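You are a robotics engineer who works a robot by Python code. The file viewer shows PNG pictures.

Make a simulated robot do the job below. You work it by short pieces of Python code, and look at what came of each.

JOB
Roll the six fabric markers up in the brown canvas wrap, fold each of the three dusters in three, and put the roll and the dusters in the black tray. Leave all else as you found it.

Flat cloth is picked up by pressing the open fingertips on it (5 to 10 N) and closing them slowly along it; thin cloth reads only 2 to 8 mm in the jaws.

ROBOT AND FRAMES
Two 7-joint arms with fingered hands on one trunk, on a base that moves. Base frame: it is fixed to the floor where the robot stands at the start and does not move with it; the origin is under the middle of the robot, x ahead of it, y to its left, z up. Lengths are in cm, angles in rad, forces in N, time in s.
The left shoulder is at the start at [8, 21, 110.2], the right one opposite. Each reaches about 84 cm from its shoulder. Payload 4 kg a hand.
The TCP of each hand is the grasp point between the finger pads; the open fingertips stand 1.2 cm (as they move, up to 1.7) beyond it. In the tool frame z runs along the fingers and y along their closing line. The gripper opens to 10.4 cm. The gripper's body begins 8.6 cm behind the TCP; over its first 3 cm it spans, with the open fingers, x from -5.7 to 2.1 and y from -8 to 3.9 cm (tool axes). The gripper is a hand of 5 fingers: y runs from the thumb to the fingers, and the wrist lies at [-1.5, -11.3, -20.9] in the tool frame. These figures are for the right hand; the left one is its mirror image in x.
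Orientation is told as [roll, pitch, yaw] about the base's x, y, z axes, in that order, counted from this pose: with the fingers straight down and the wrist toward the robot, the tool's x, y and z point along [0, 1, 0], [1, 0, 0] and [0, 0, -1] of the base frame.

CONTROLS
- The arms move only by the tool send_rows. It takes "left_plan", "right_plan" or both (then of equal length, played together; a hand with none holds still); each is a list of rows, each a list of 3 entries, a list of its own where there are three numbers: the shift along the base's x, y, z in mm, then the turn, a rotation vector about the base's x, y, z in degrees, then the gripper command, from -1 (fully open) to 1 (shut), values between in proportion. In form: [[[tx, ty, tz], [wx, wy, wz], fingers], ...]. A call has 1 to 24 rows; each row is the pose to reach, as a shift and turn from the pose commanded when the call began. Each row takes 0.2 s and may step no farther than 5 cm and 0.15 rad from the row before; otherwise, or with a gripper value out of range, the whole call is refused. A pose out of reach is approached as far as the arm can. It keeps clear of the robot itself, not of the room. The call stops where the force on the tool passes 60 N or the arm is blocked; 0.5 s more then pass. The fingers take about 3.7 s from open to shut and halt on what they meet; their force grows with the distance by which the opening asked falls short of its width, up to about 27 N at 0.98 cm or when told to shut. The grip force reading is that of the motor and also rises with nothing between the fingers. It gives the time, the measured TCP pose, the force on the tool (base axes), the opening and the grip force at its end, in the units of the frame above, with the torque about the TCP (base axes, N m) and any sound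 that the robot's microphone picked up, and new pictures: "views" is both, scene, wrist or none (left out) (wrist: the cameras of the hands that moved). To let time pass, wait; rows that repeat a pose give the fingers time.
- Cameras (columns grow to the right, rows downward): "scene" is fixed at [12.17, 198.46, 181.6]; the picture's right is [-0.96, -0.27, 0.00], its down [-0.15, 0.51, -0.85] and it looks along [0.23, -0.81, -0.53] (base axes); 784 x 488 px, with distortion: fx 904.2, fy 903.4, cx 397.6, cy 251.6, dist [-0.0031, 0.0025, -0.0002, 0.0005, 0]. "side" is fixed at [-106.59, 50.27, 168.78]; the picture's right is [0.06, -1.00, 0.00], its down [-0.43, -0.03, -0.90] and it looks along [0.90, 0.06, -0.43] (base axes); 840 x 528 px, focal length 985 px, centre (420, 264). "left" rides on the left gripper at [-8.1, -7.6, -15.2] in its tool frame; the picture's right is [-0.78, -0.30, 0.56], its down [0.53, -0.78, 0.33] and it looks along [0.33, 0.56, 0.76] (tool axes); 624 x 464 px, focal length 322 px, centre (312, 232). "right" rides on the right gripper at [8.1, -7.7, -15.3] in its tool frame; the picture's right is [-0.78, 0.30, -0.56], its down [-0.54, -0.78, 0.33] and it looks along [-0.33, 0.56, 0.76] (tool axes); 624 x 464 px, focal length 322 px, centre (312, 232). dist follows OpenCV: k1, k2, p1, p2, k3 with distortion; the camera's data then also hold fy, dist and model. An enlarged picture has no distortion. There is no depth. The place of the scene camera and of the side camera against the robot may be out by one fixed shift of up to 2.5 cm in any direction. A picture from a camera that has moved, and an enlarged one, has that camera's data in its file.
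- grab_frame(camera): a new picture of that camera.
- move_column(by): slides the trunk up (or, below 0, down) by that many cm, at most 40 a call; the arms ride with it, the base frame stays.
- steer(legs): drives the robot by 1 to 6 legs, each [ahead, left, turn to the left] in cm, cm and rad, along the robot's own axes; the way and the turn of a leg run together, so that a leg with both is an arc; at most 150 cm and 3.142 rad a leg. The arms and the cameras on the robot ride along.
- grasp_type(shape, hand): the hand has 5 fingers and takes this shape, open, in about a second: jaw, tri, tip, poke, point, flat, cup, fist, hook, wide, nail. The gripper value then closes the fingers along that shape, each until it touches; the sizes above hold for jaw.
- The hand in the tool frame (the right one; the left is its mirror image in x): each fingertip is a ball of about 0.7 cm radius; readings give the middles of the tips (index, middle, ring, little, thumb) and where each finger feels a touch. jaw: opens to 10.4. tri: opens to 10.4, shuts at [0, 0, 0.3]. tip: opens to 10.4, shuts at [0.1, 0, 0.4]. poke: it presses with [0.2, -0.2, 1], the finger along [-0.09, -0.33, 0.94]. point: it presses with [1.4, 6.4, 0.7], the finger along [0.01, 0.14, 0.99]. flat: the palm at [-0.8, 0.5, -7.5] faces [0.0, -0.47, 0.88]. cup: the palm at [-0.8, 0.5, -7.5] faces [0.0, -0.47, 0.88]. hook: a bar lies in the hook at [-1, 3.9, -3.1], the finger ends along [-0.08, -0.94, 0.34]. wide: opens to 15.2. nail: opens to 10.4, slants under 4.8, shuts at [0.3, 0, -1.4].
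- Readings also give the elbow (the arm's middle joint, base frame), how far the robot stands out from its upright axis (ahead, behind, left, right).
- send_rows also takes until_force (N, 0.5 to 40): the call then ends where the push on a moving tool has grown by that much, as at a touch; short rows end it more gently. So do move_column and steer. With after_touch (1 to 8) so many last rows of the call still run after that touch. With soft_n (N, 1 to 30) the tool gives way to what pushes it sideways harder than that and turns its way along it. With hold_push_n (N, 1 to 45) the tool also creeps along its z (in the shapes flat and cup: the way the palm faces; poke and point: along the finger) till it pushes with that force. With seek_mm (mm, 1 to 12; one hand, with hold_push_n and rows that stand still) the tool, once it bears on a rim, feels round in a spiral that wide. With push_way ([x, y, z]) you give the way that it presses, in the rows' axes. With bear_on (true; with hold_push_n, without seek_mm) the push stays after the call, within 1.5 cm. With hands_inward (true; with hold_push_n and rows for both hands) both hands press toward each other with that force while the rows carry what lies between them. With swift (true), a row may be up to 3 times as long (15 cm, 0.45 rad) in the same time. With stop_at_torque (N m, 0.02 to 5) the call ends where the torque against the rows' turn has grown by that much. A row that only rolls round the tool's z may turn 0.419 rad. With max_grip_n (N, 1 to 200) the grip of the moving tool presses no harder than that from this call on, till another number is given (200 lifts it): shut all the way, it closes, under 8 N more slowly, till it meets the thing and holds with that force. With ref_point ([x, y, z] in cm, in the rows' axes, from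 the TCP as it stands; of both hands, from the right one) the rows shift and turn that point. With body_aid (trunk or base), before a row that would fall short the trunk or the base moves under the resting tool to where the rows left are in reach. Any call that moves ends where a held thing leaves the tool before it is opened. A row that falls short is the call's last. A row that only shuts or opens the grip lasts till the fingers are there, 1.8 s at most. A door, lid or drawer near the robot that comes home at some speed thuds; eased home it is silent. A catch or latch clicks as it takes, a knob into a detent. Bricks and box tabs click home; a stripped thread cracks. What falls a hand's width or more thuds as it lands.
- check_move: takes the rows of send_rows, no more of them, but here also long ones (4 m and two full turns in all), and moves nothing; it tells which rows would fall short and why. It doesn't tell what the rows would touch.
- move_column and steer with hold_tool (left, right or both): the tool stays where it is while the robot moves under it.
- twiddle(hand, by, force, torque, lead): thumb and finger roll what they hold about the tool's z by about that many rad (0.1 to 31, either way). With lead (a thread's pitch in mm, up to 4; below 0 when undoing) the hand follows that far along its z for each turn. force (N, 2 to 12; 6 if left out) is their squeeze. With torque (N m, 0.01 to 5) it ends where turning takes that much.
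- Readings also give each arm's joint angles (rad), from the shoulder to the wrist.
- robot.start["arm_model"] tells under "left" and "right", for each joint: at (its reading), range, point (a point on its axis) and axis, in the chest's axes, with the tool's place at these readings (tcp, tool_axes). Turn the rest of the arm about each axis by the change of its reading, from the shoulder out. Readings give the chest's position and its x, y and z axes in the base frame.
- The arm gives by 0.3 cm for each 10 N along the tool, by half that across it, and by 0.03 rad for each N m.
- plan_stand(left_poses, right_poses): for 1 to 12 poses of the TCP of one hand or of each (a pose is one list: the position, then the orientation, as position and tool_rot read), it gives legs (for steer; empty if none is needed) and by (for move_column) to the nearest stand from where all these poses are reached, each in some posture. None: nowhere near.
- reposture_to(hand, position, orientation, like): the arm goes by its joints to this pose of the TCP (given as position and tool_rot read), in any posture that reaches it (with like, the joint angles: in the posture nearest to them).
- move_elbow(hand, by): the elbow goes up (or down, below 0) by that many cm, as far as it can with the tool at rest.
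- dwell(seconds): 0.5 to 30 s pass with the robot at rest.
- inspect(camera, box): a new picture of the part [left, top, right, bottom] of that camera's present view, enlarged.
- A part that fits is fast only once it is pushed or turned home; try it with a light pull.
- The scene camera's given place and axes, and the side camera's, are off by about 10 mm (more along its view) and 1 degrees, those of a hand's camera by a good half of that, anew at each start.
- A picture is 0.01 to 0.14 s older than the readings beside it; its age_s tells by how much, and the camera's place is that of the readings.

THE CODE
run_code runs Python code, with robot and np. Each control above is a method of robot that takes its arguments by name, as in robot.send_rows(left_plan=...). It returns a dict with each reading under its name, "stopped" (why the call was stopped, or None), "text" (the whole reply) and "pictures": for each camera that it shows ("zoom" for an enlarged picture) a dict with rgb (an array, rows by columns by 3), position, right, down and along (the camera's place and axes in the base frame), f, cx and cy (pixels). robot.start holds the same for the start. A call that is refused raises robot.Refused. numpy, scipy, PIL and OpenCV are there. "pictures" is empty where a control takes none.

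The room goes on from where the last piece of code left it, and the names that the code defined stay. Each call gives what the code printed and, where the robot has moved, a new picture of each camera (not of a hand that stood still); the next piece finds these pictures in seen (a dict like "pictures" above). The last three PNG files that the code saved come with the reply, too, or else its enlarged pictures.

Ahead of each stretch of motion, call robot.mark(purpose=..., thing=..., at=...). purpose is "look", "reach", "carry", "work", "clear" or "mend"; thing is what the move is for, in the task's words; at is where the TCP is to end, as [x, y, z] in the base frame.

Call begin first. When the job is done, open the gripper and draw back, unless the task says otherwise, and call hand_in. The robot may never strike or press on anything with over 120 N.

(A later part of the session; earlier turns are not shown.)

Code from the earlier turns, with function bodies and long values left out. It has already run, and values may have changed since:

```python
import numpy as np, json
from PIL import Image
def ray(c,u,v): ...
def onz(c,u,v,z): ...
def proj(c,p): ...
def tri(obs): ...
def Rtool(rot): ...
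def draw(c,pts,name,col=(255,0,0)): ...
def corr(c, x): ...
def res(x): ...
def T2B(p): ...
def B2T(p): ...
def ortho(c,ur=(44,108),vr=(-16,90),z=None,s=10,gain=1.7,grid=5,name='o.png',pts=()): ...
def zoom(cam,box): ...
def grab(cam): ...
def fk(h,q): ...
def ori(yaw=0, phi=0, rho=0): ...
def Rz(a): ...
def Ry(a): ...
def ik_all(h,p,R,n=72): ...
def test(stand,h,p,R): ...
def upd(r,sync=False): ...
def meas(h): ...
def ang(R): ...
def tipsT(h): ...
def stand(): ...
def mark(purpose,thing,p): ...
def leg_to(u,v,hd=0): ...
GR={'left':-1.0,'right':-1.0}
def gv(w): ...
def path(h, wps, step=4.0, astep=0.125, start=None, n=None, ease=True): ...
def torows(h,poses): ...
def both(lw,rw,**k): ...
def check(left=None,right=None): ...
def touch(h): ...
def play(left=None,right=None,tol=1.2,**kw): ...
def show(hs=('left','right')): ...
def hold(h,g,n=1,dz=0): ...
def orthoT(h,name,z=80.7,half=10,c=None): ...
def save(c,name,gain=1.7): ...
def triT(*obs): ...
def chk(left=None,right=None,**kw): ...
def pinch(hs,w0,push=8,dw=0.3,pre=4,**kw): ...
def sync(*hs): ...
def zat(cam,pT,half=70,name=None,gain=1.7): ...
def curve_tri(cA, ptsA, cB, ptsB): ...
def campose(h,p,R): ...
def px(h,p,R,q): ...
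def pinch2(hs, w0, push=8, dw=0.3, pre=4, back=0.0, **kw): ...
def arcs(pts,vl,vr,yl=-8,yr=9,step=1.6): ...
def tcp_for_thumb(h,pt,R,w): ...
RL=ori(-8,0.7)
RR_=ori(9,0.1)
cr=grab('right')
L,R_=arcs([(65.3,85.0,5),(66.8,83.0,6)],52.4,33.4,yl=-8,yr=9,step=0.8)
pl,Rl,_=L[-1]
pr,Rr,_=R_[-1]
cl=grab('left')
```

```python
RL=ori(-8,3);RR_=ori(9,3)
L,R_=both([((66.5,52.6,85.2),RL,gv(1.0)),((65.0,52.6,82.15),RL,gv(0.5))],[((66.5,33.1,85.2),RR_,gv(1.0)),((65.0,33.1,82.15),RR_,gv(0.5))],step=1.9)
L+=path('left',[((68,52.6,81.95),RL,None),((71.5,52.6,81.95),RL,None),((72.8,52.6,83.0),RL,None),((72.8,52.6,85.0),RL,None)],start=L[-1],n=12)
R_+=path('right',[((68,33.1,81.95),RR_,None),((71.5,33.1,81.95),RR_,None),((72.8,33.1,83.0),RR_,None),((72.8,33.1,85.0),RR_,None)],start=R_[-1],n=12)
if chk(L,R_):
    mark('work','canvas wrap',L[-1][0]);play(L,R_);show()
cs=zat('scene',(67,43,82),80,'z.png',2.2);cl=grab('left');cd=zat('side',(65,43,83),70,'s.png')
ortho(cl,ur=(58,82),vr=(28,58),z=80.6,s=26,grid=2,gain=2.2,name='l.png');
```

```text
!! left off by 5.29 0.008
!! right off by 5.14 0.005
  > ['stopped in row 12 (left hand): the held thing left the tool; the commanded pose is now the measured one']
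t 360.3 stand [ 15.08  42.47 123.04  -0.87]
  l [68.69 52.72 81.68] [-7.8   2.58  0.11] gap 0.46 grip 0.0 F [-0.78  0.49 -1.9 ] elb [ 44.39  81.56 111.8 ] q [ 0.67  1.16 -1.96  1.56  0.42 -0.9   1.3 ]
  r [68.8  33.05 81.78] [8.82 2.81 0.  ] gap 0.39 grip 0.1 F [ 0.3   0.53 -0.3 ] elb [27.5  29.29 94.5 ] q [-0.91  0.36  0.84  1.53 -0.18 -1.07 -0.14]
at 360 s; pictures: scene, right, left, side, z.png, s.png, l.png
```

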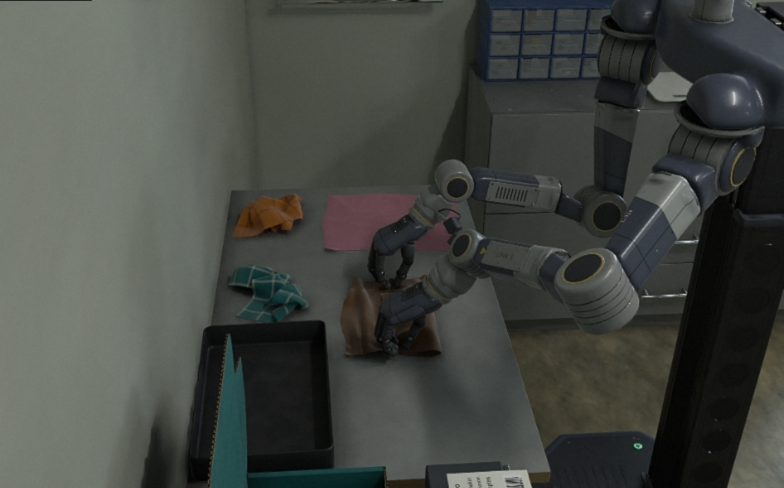

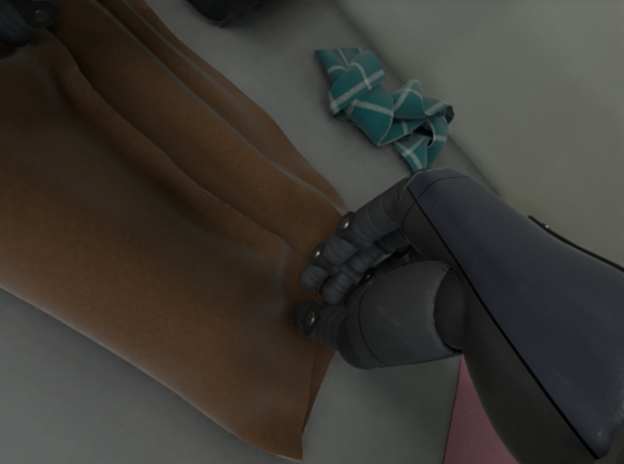

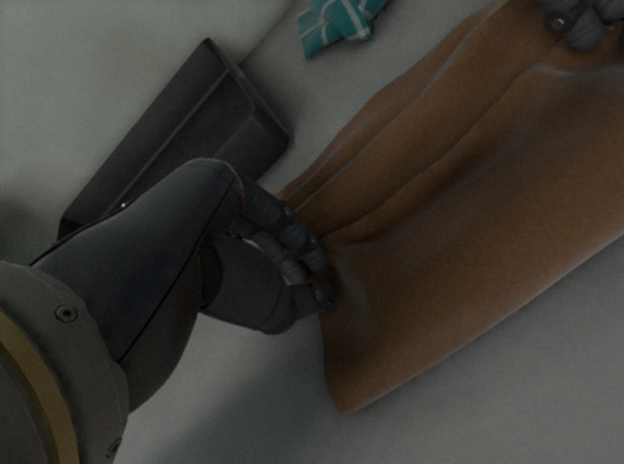

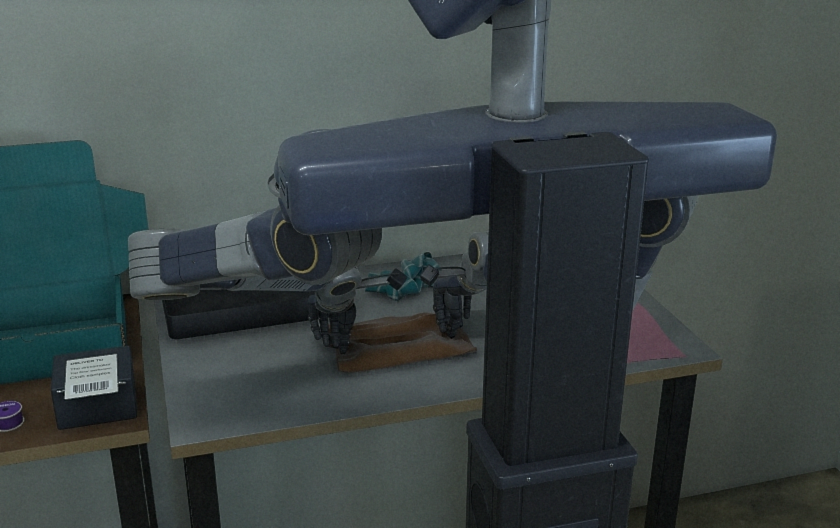

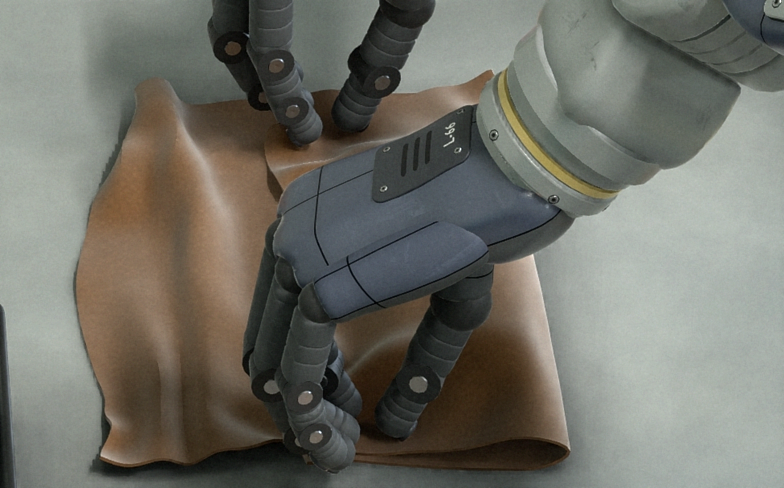

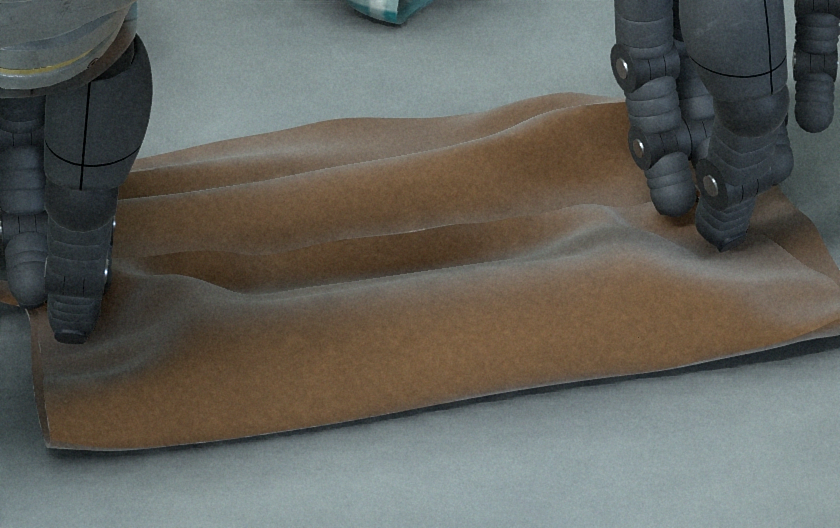

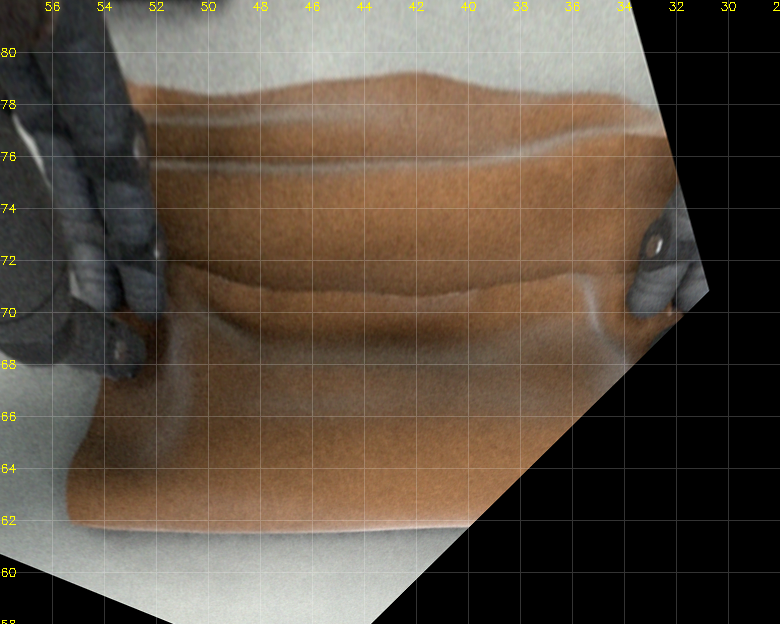

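```python
sync()
Rs=ori(0,0.7)
L,R_=both([((70.8,52.7,81.9),RL,None),((71.5,52.7,83.5),RL,None),((69,48,86),ori(-4,1),None),((65.2,42.4,85.8),Rs,gv(0.5))],
          [((70.8,33.0,81.9),RR_,None),((71.5,32.8,83.5),RR_,None),((72.5,28,86.5),ori(12,3),gv(2)),((73.5,23.5,87),ori(14,3),gv(3.5))],step=2.0)
if chk(L,R_):
    mark('work','canvas wrap',L[-1][0]);play(L,R_);show();print(tipsT('left'))
cs=zat('scene',(67,43,82),70,'z.png',2.2);cr=grab('right');cd=zat('side',(65,43,83),70,'s.png');cl=grab('left');save(cl,'l.png',2.2)
```

```text
t 363.3 stand [ 15.08  42.47 123.06  -0.87]
  l [65.3  42.47 85.78] [-0.06  0.8  -0.  ] gap 0.46 grip 0.1 F [ 0.38  2.52 -0.4 ] elb [ 49.5   73.34 111.9 ] q [ 0.32  1.18 -1.8   1.59  0.48 -1.29  1.54]
  r [73.5  23.47 87.  ] [14.03  3.32  0.23] gap 3.36 grip 0.1 F [-0.47  1.34  0.1 ] elb [35.33 29.76 97.1 ] q [-0.52  0.57  0.83  1.48 -0.03 -1.27 -0.61]
[[66.27 41.79 85.34]
 [66.22 43.55 85.39]
 [66.28 45.29 85.82]
 [66.49 46.64 86.98]
 [64.32 42.39 85.49]]
at 363 s; pictures: scene, right, left, side, z.png, s.png, l.png
```

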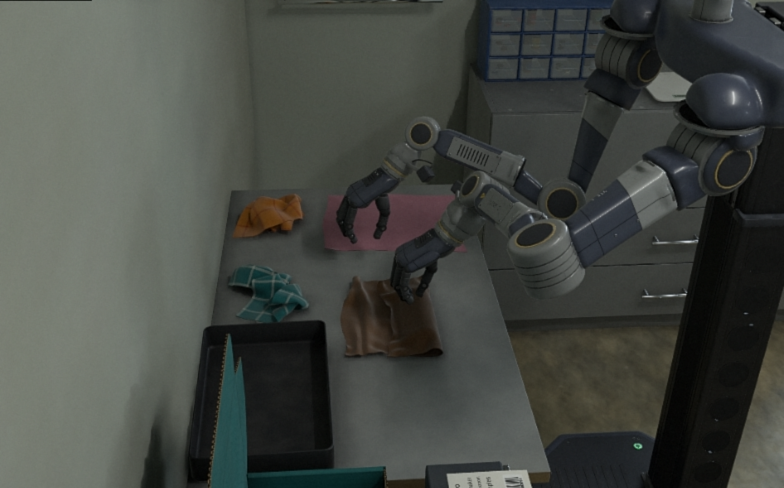

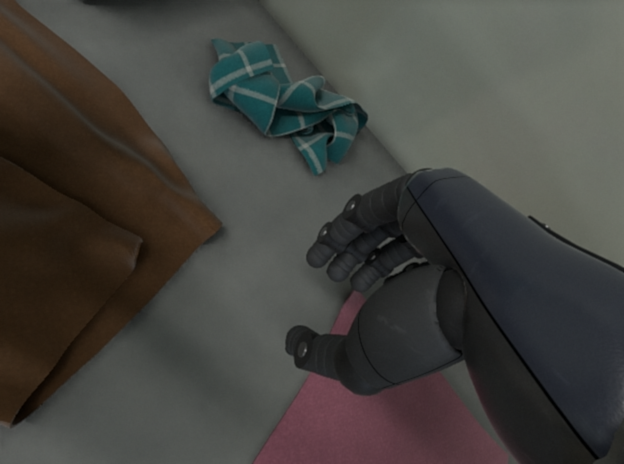

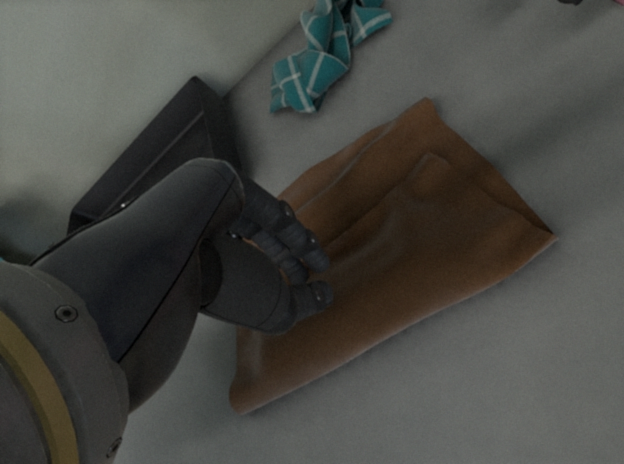

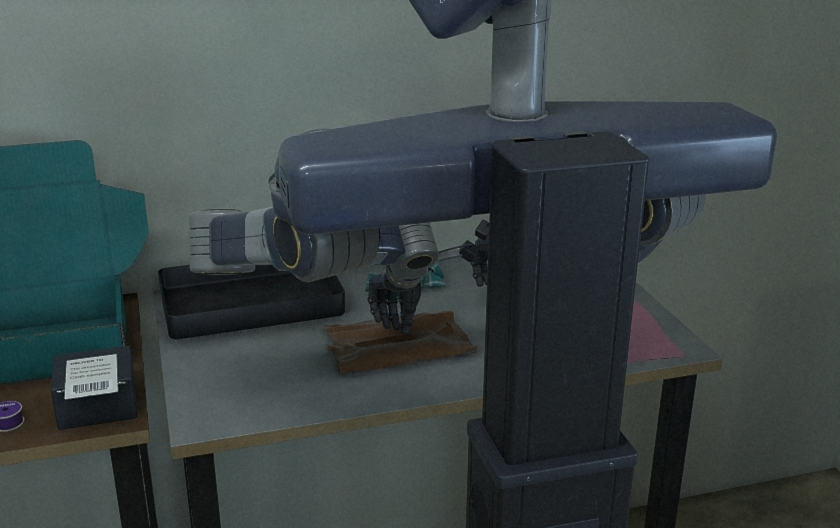

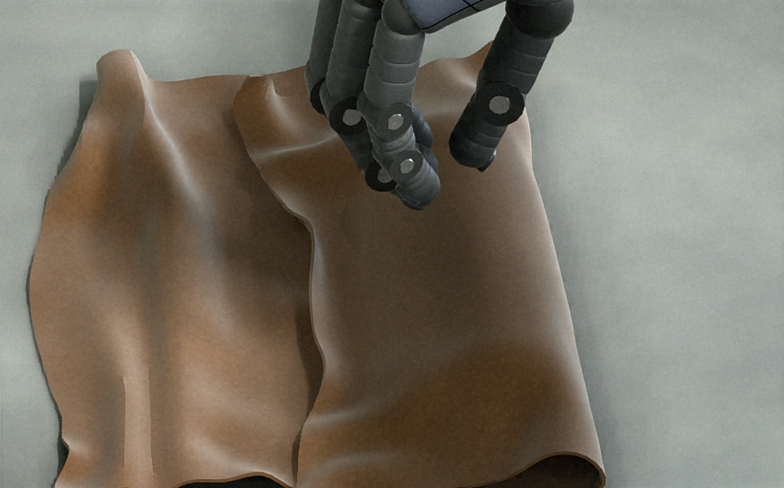

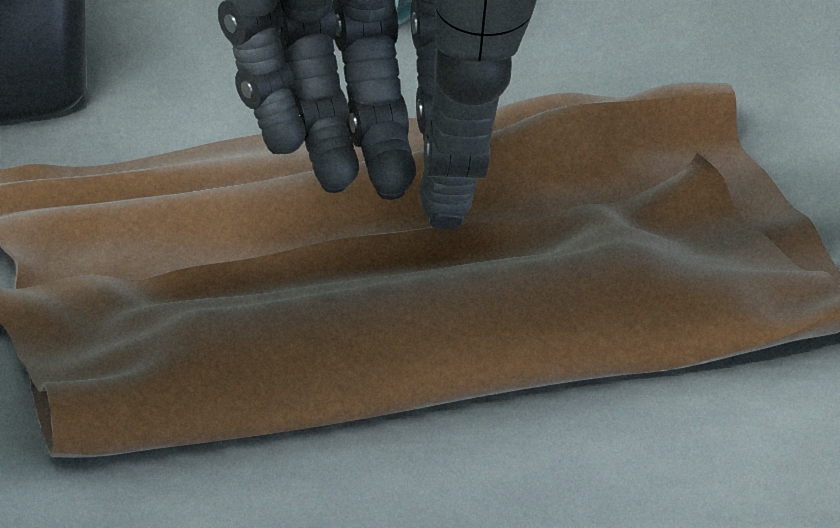

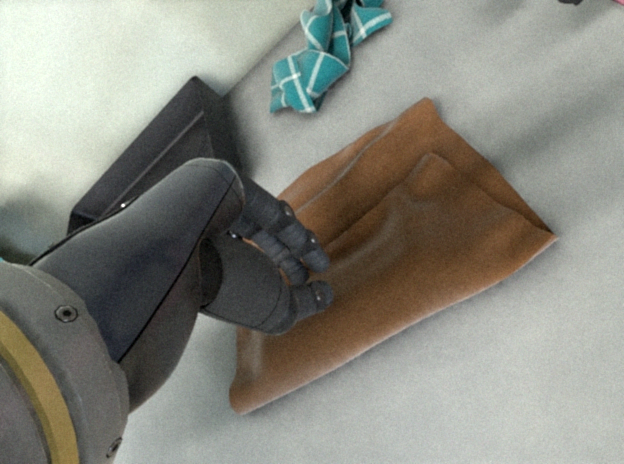

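```python
print([B2T(onz(cd,400,277,z)).round(2) for z in (82,82.5,83,83.5,84)])
sync('left')
L=path('left',[((64.9,42.4,84.6),Rs,None)],step=0.6,ease=False)+[(np.array([64.9,42.4,z]),Rs,GR['left']) for z in np.arange(84.45,83.3,-0.12)]
play(L,until_force=5);show(['left'])
```

```text
[array([66.22, 43.3 , 82.  ]), array([65.37, 43.53, 82.5 ]), array([64.51, 43.76, 83.  ]), array([63.66, 43.99, 83.5 ]), array([62.81, 44.22, 84.  ])]
!! left off by 0.27 0.002
  > ["stopped in row 13 (left hand): the force on the tool changed by as much as was asked; the commanded pose now lies on the row's line, as far along as the tool got"]
t 366.7 stand [ 15.08  42.47 123.06  -0.87]
  l [64.87 42.36 83.63] [-0.06  0.8  -0.  ] gap 0.3 grip 0.0 F [0.9  0.74 3.6 ] elb [ 48.99  73.1  110.6 ] q [ 0.31  1.13 -1.83  1.56  0.43 -1.26  1.56]
at 367 s; pictures: scene, left, side
```

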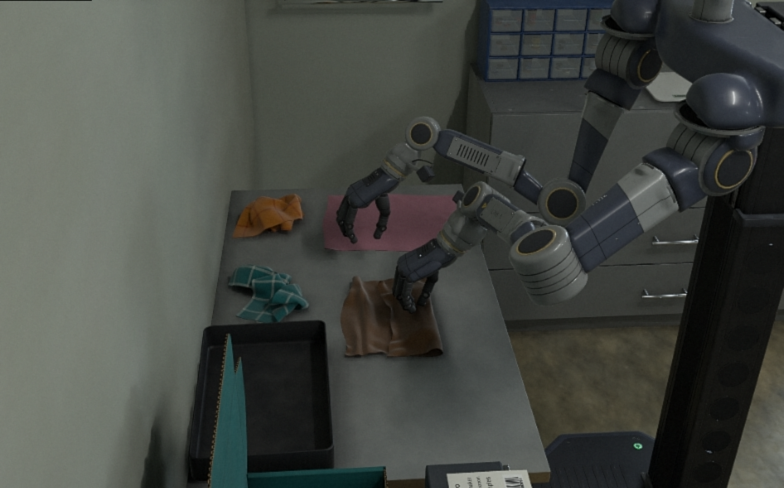

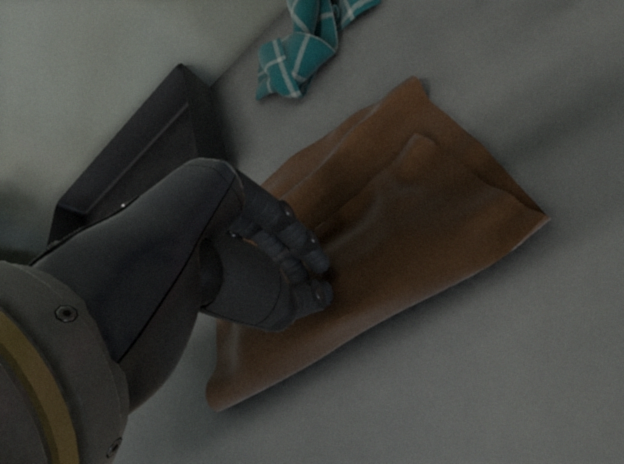

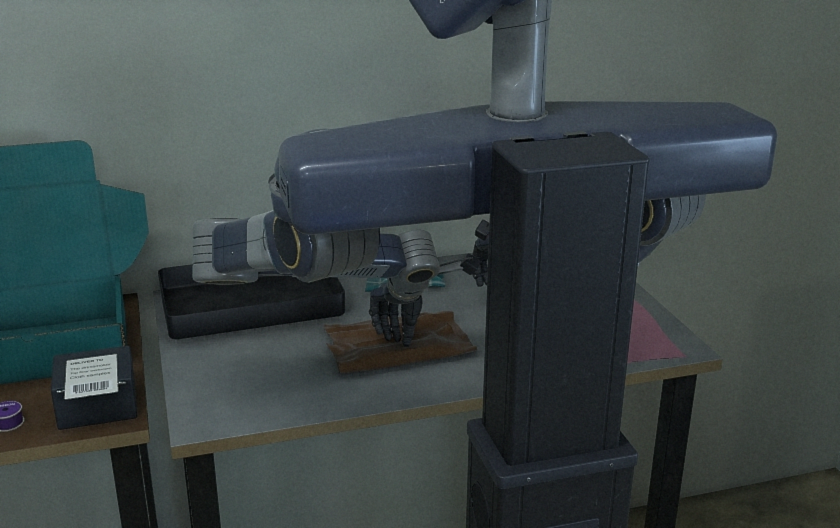

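```python
cs0=zat('scene',(67,43,82),85)
p=np.array([64.87,42.4,83.68])
L=path('left',[(p+[-2.5,0,0.03],Rs,None)],step=0.45)
mark('work','canvas wrap',L[-1][0]);play(L);show(['left'])
cs=zat('scene',(67,43,82),85)
a=ortho(cs0,ur=(54,82),vr=(27,58),z=80.6,s=20,grid=2,name=None);b=ortho(cs,ur=(54,82),vr=(27,58),z=80.6,s=20,grid=2,name=None)
Image.fromarray(np.hstack([a,b])).save('o.png')
```

```text
t 368.6 stand [ 15.08  42.47 123.06  -0.87]
  l [62.39 42.42 83.71] [-0.06  0.4   0.  ] gap 0.46 grip 0.0 F [2.6  0.12 0.6 ] elb [ 48.58  73.45 110.  ] q [ 0.33  1.1  -1.84  1.64  0.4  -1.32  1.6 ]
at 369 s; pictures: scene, left, side, o.png
```

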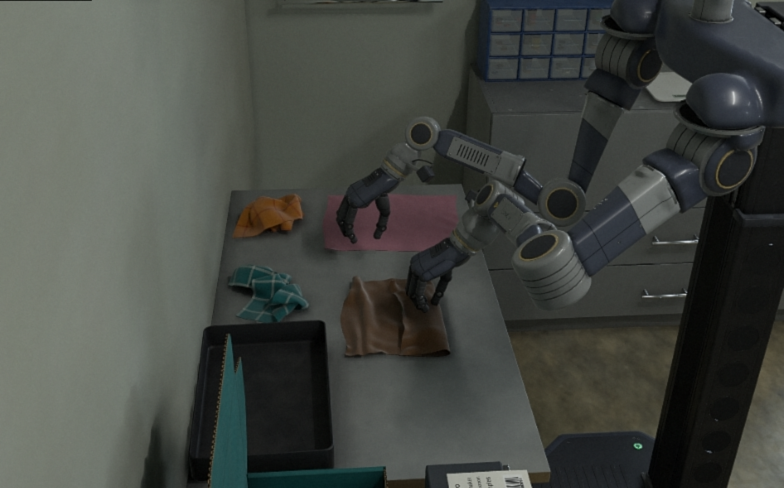

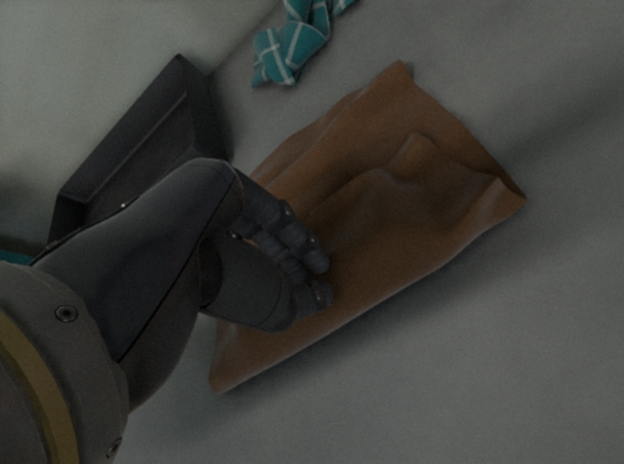

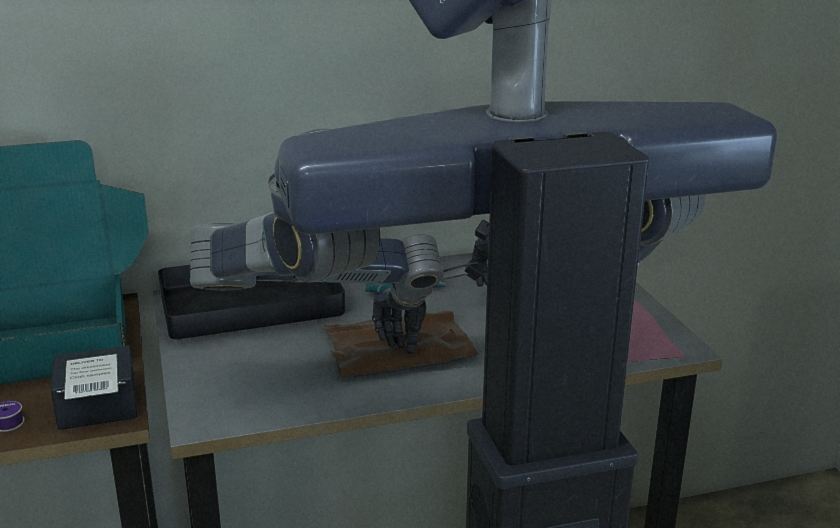

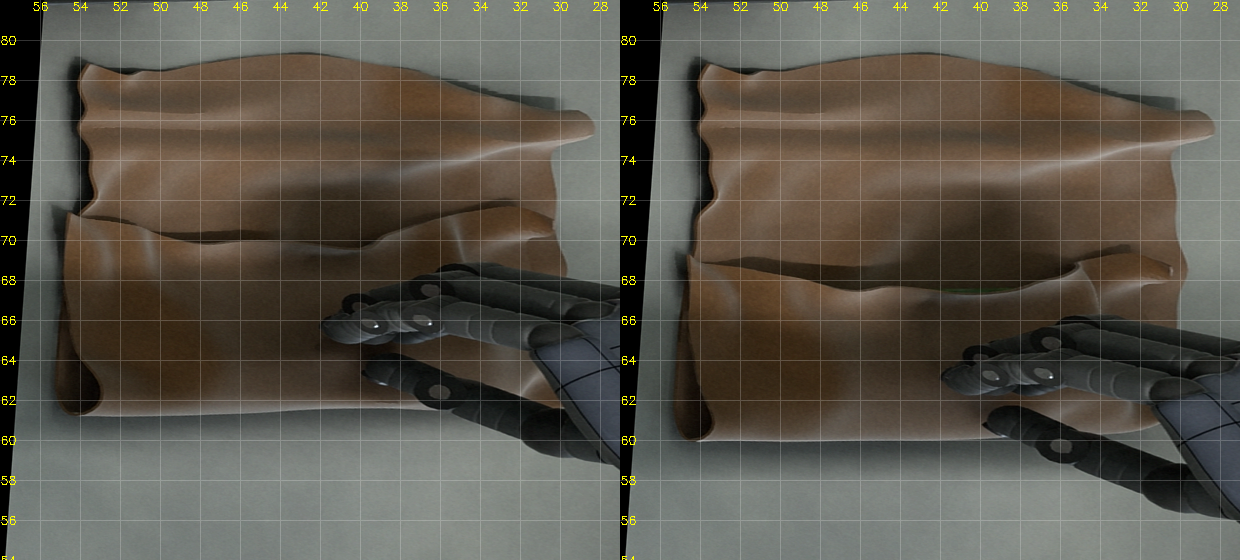

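```python
L=path('left',[(p+[-3.3,0,0.03],Rs,None)],step=0.45)
L+=path('left',[(p+[-3.4,0,2.0],Rs,None),((68,48,87),ori(-5,0.7),gv(3)),((74.5,51.2,85),ori(-9,0.7),gv(4.4))],start=L[-1],step=2.5)
R_=hold('right',GR['right'],5)+path('right',[((74,32.6,85.5),ori(10,0.1),gv(4.4))],n=len(L)-5)
if chk(L,R_):
    mark('reach','canvas wrap',L[-1][0]);play(L,R_);show()
cs=zat('scene',(69,43,82),80,'z.png',2.2);cl=grab('left');cr=grab('right')
ortho(cr,ur=(62,84),vr=(26,56),z=80.6,s=26,grid=2,gain=2.2,name='r.png',pts=tipsT('right')[[0,1,4]]);
ortho(cl,ur=(62,84),vr=(28,58),z=80.6,s=26,grid=2,gain=2.2,name='l.png',pts=tipsT('left')[[0,1,4]]);
```

```text
t 372.0 stand [ 15.08  42.47 123.16  -0.87]
  l [74.5  51.14 84.93] [-8.77  0.4   0.11] gap 4.35 grip 0.1 F [0.09 1.14 0.1 ] elb [ 47.61  78.7  114.3 ] q [ 0.52  1.25 -1.82  1.36  0.7  -0.87  1.09]
  r [74.03 32.61 85.53] [10.19  0.63  0.29] gap 4.21 grip 0.1 F [ 1.33 -1.33 -0.8 ] elb [34.09 32.22 97.6 ] q [-0.7   0.6   0.77  1.38 -0.23 -1.18 -0.28]
at 372 s; pictures: scene, right, left, side, z.png, r.png, l.png
```

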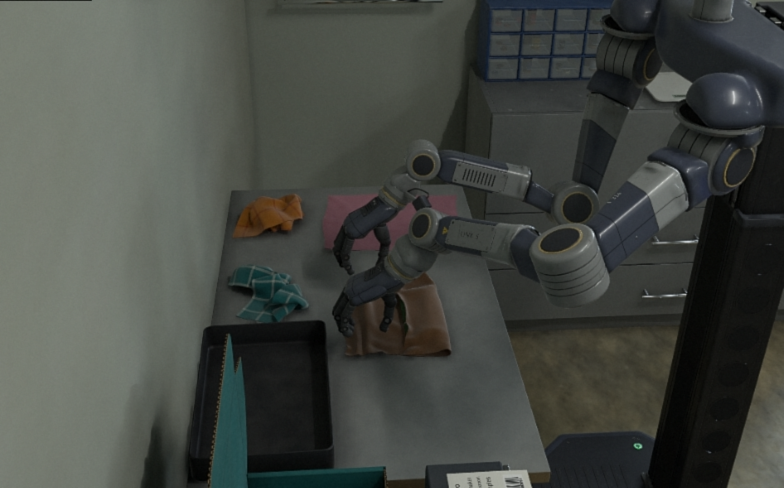

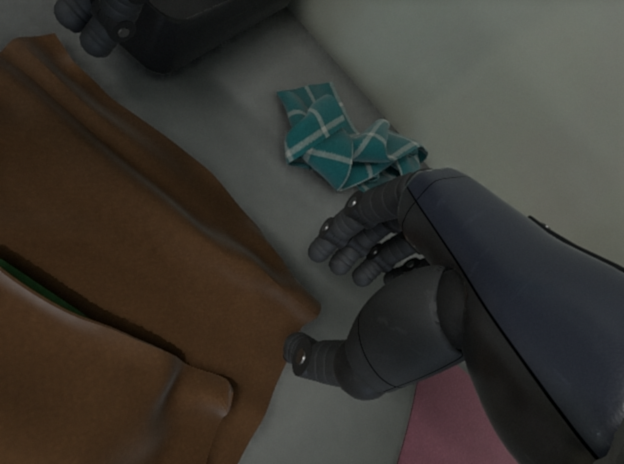

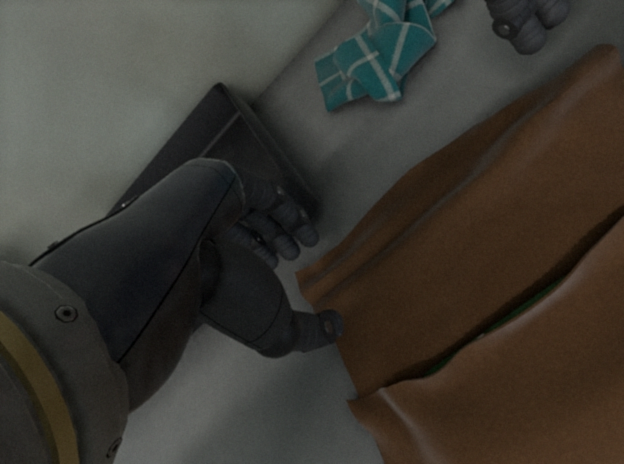

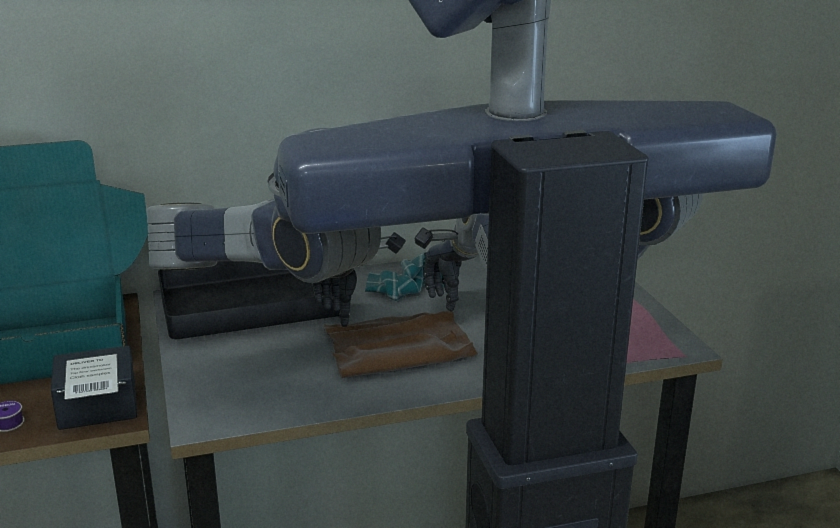

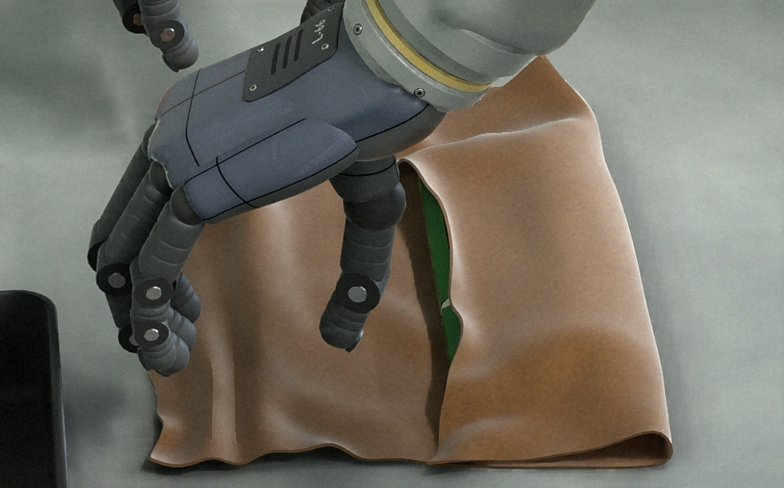

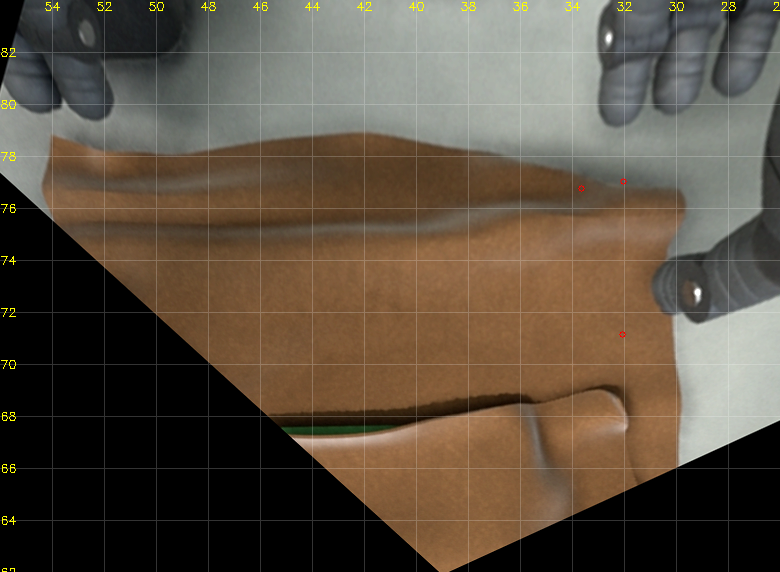

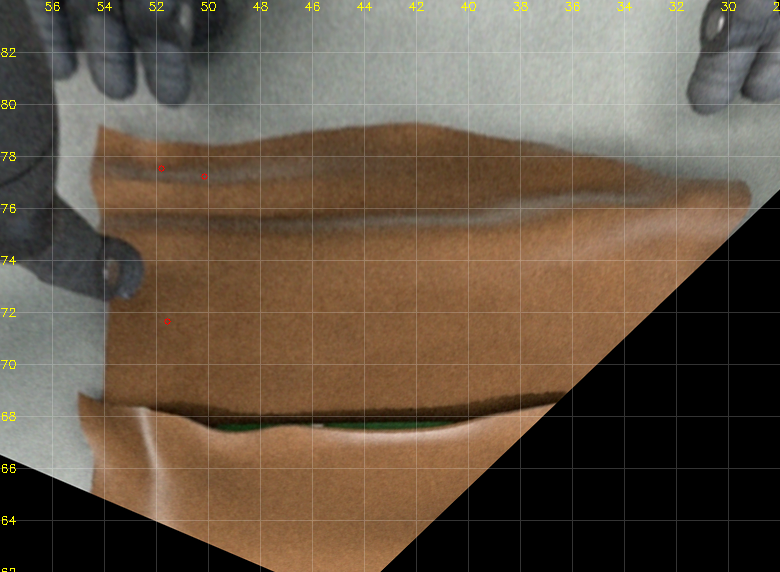

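```python
sync()
RL=ori(-9,0.7);RR_=ori(10,0.1)
L,R_=both([((75.0,51.3,83.5),RL,gv(4.0)),((75.0,51.3,81.5),RL,gv(4.0))],[((75.3,32.6,83.8),RR_,gv(3.8)),((75.4,32.6,81.5),RR_,gv(3.8))],step=1.2)
if chk(L,R_):
    mark('work','canvas wrap',L[-1][0]);play(L,R_)
    pinch2(['left','right'],{'left':4.0,'right':3.8},push=7,back=0.0,max_grip_n=14);show()
cs=zat('scene',(71,43,82),80,'z.png',2.2);cd=zat('side',(72,44,81),75,'s.png')
```

```text
> ['left_mean force: [0.7, 1.86, 6.45]', 'right_mean force: [1.55, 0.2, 6.19]']
t 379.9 stand [ 15.08  42.47 123.17  -0.87]
  l [75.14 51.3  81.12] [-9.17  1.32 -0.17] gap 0.85 grip 13.6 F [0.64 2.64 8.8 ] elb [ 47.08  77.83 111.7 ] q [ 0.5   1.16 -1.83  1.25  0.62 -0.78  1.08]
  r [75.48 32.64 81.12] [9.51 0.57 0.11] gap 1.08 grip 14.0 F [ 2.95 -0.96  7.3 ] elb [34.56 31.74 97.5 ] q [-0.66  0.6   0.76  1.21 -0.24 -1.02 -0.27]
    touch [[0.97, 1.21, 1.12], None, None, None, None]
at 380 s; pictures: scene, right, left, side, z.png, s.png
```

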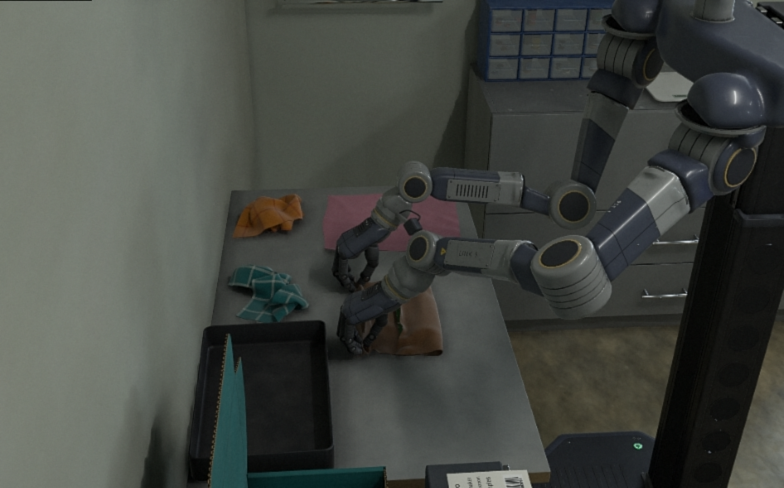

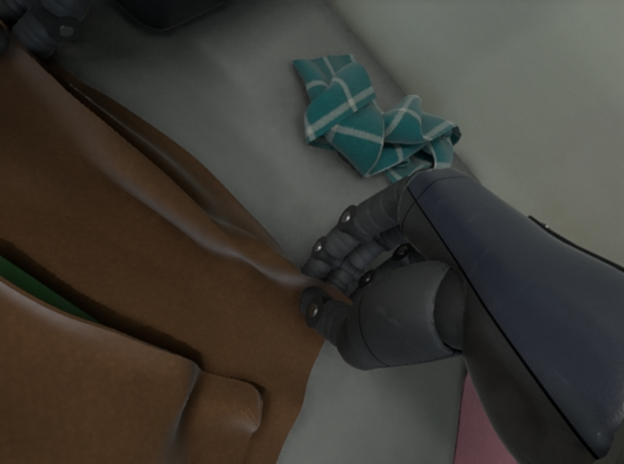

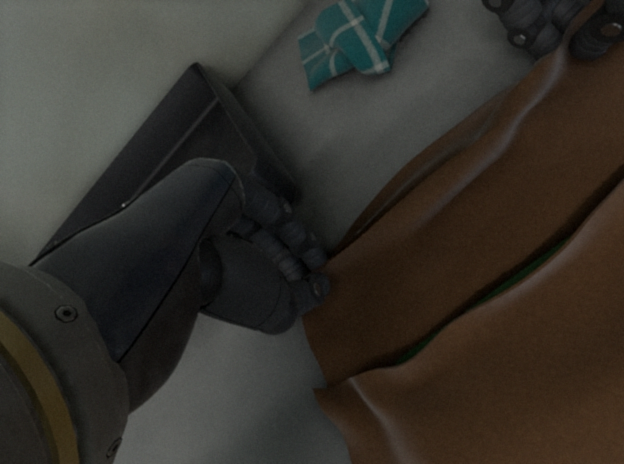

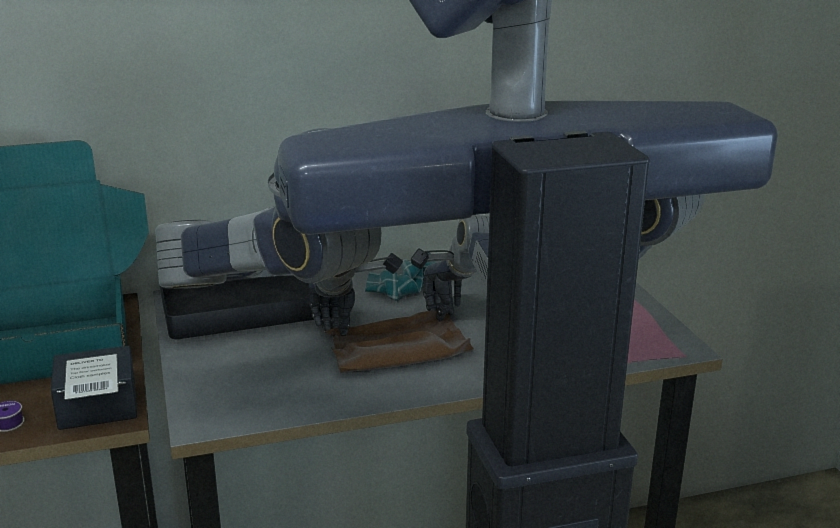

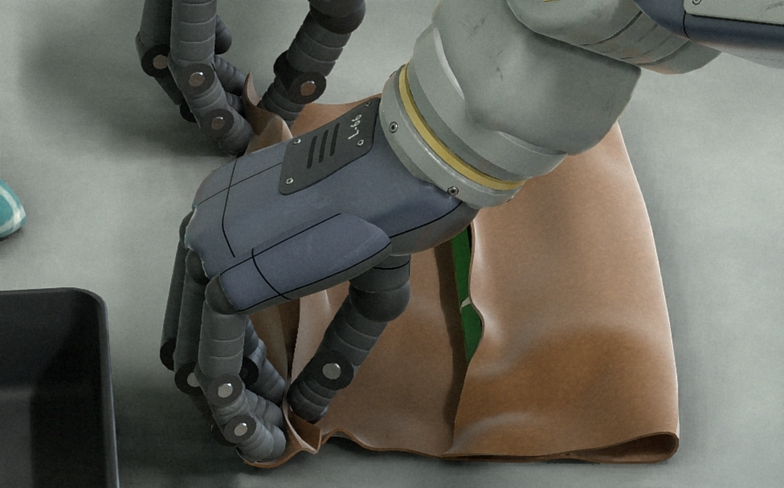

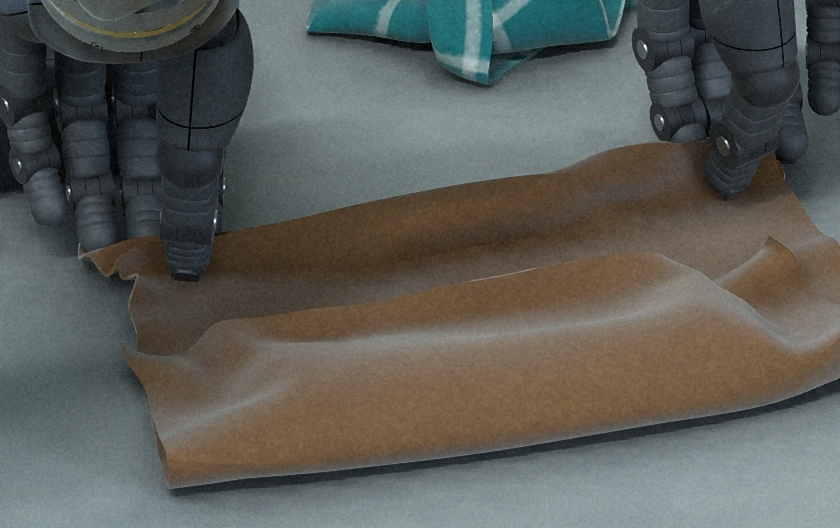

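```python
sync()
L,R_=arcs([(75.0,83,2),(73,86.5,5),(69.8,89.2,8),(67.0,90.6,10)],51.2,32.8,yl=-9,yr=10,step=1.2)
if chk(L,R_):
    mark('work','canvas wrap',L[-1][0]);play(L,R_);show()
    cs=zat('scene',(64,45,83),65,'z.png',2.0);cd=zat('side',(64,43,83),75,'s.png');cr=zat('right',(63,42,81),170,'r.png',2.2)
```

```text
t 383.5 stand [ 15.08  42.47 123.06  -0.87]
  l [66.81 51.24 90.14] [-9.    9.4  -0.11] gap 0.53 grip 13.9 F [ 0.3   2.02 -1.6 ] elb [ 43.24  83.36 112.8 ] q [ 0.74  1.2  -1.85  1.84  0.35 -1.08  1.31]
  r [66.84 32.78 90.13] [10.19  9.11 -0.11] gap 1.06 grip 13.6 F [ 2.45 -0.57 -0.5 ] elb [26.52 27.73 94.  ] q [-0.9   0.3   0.75  1.82 -0.13 -1.23 -0.12]
at 384 s; pictures: scene, right, left, side, z.png, s.png, r.png
```

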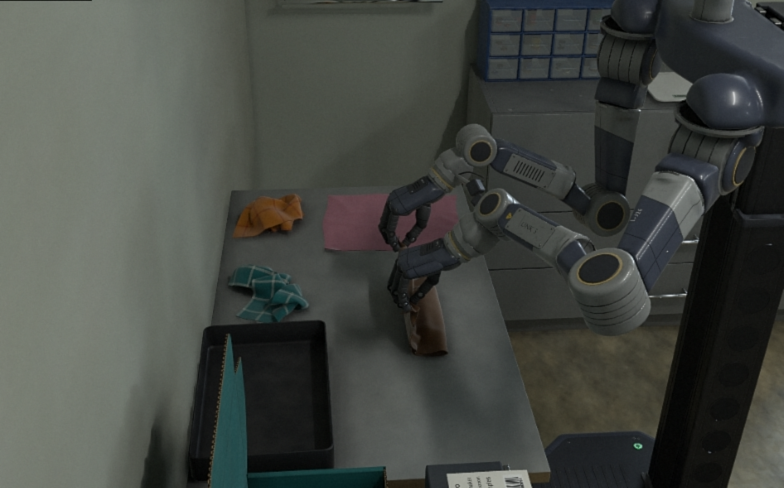

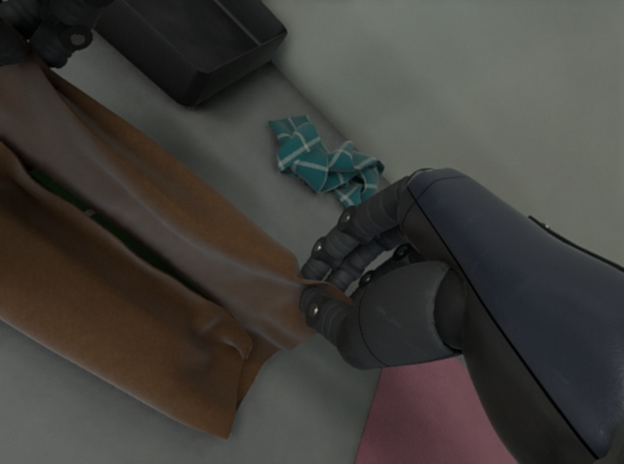

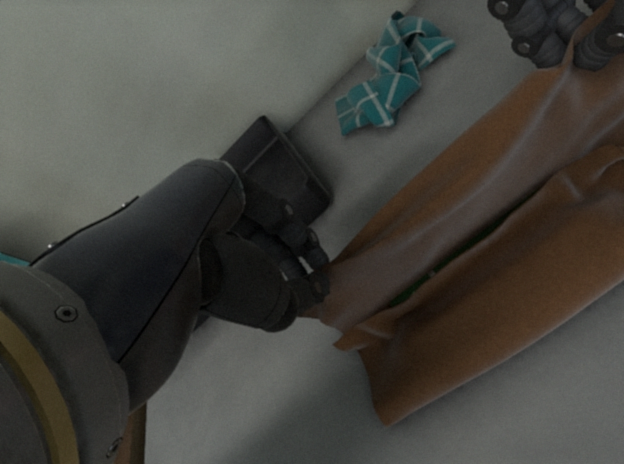

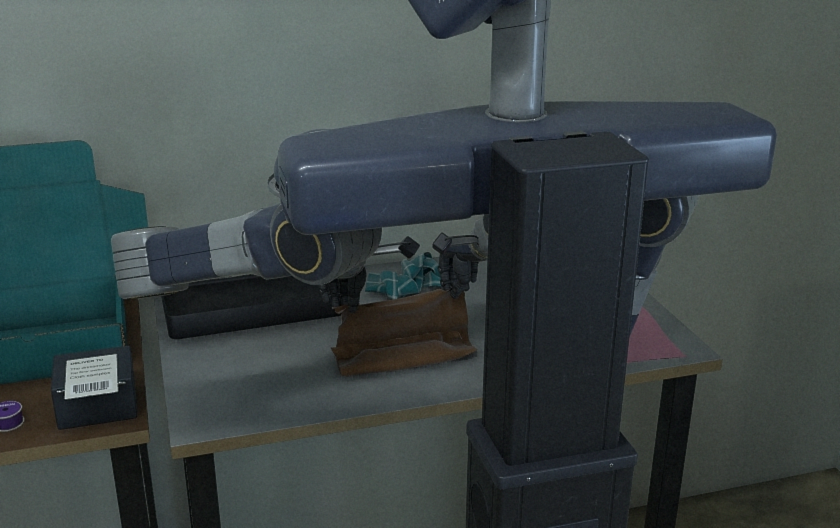

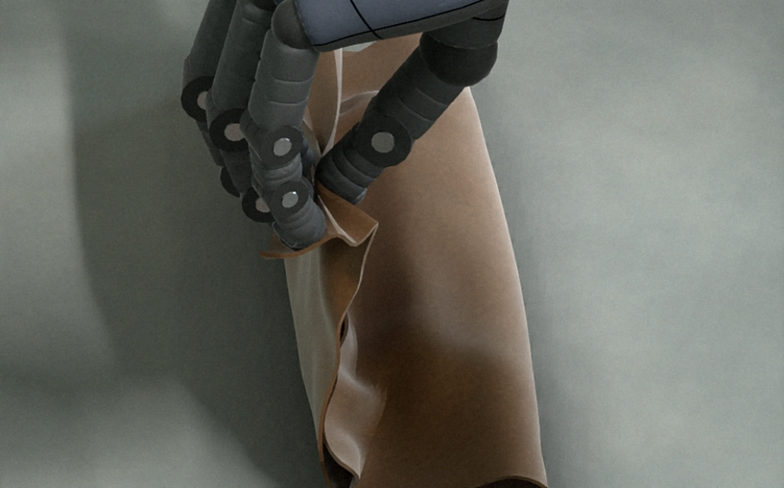

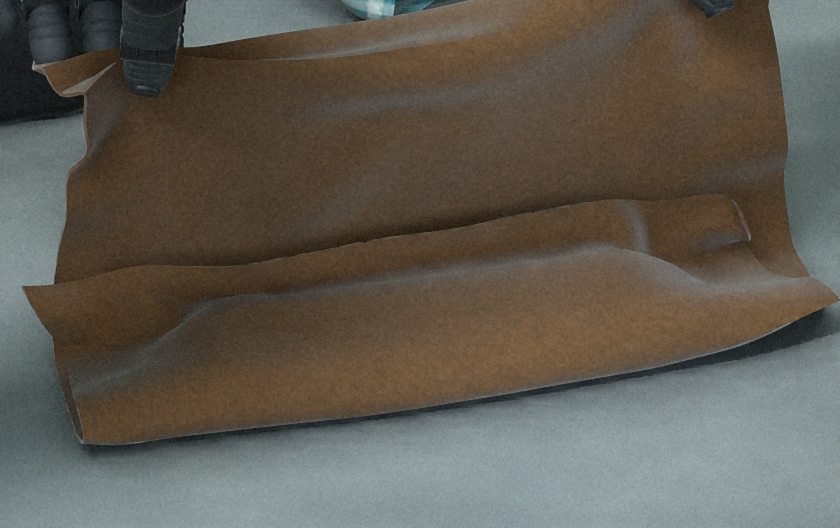

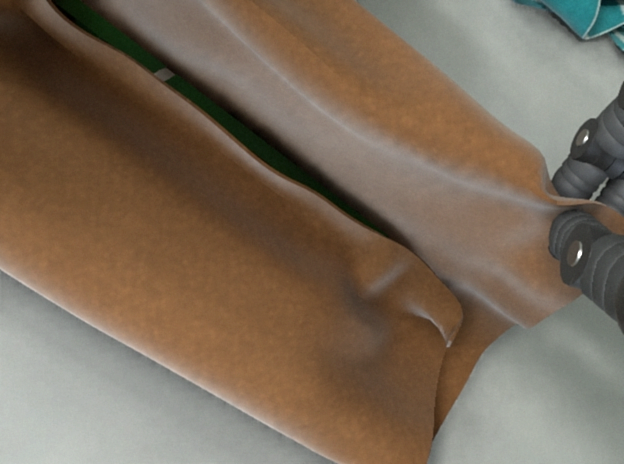

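```python
L,R_=arcs([(65.6,92.1,11)],51.2,32.8,yl=-9,yr=10,step=0.6)
if chk(L,R_):
    mark('work','canvas wrap',L[-1][0]);play(L,R_);show()
    cs=zat('scene',(64,47,83),65,'z.png',2.0);cd=zat('side',(64,43,83),75,'s.png');cr=zat('right',(63,42,81),170,'r.png',2.2)
```

```text
t 385.1 stand [ 15.08  42.47 123.06  -0.87]
  l [65.45 51.19 91.58] [-9.   10.2  -0.11] gap 0.46 grip 13.5 F [ 1.5   0.63 -2.9 ] elb [ 42.87  83.82 113.  ] q [ 0.76  1.21 -1.84  1.92  0.34 -1.14  1.32]
  r [65.41 32.74 91.64] [10.31 10.08 -0.4 ] gap 1.06 grip 14.1 F [ 1.   -1.64 -1.1 ] elb [25.74 27.06 93.7 ] q [-0.92  0.26  0.74  1.9  -0.14 -1.27 -0.09]
at 385 s; pictures: scene, right, left, side, z.png, s.png, r.png
```

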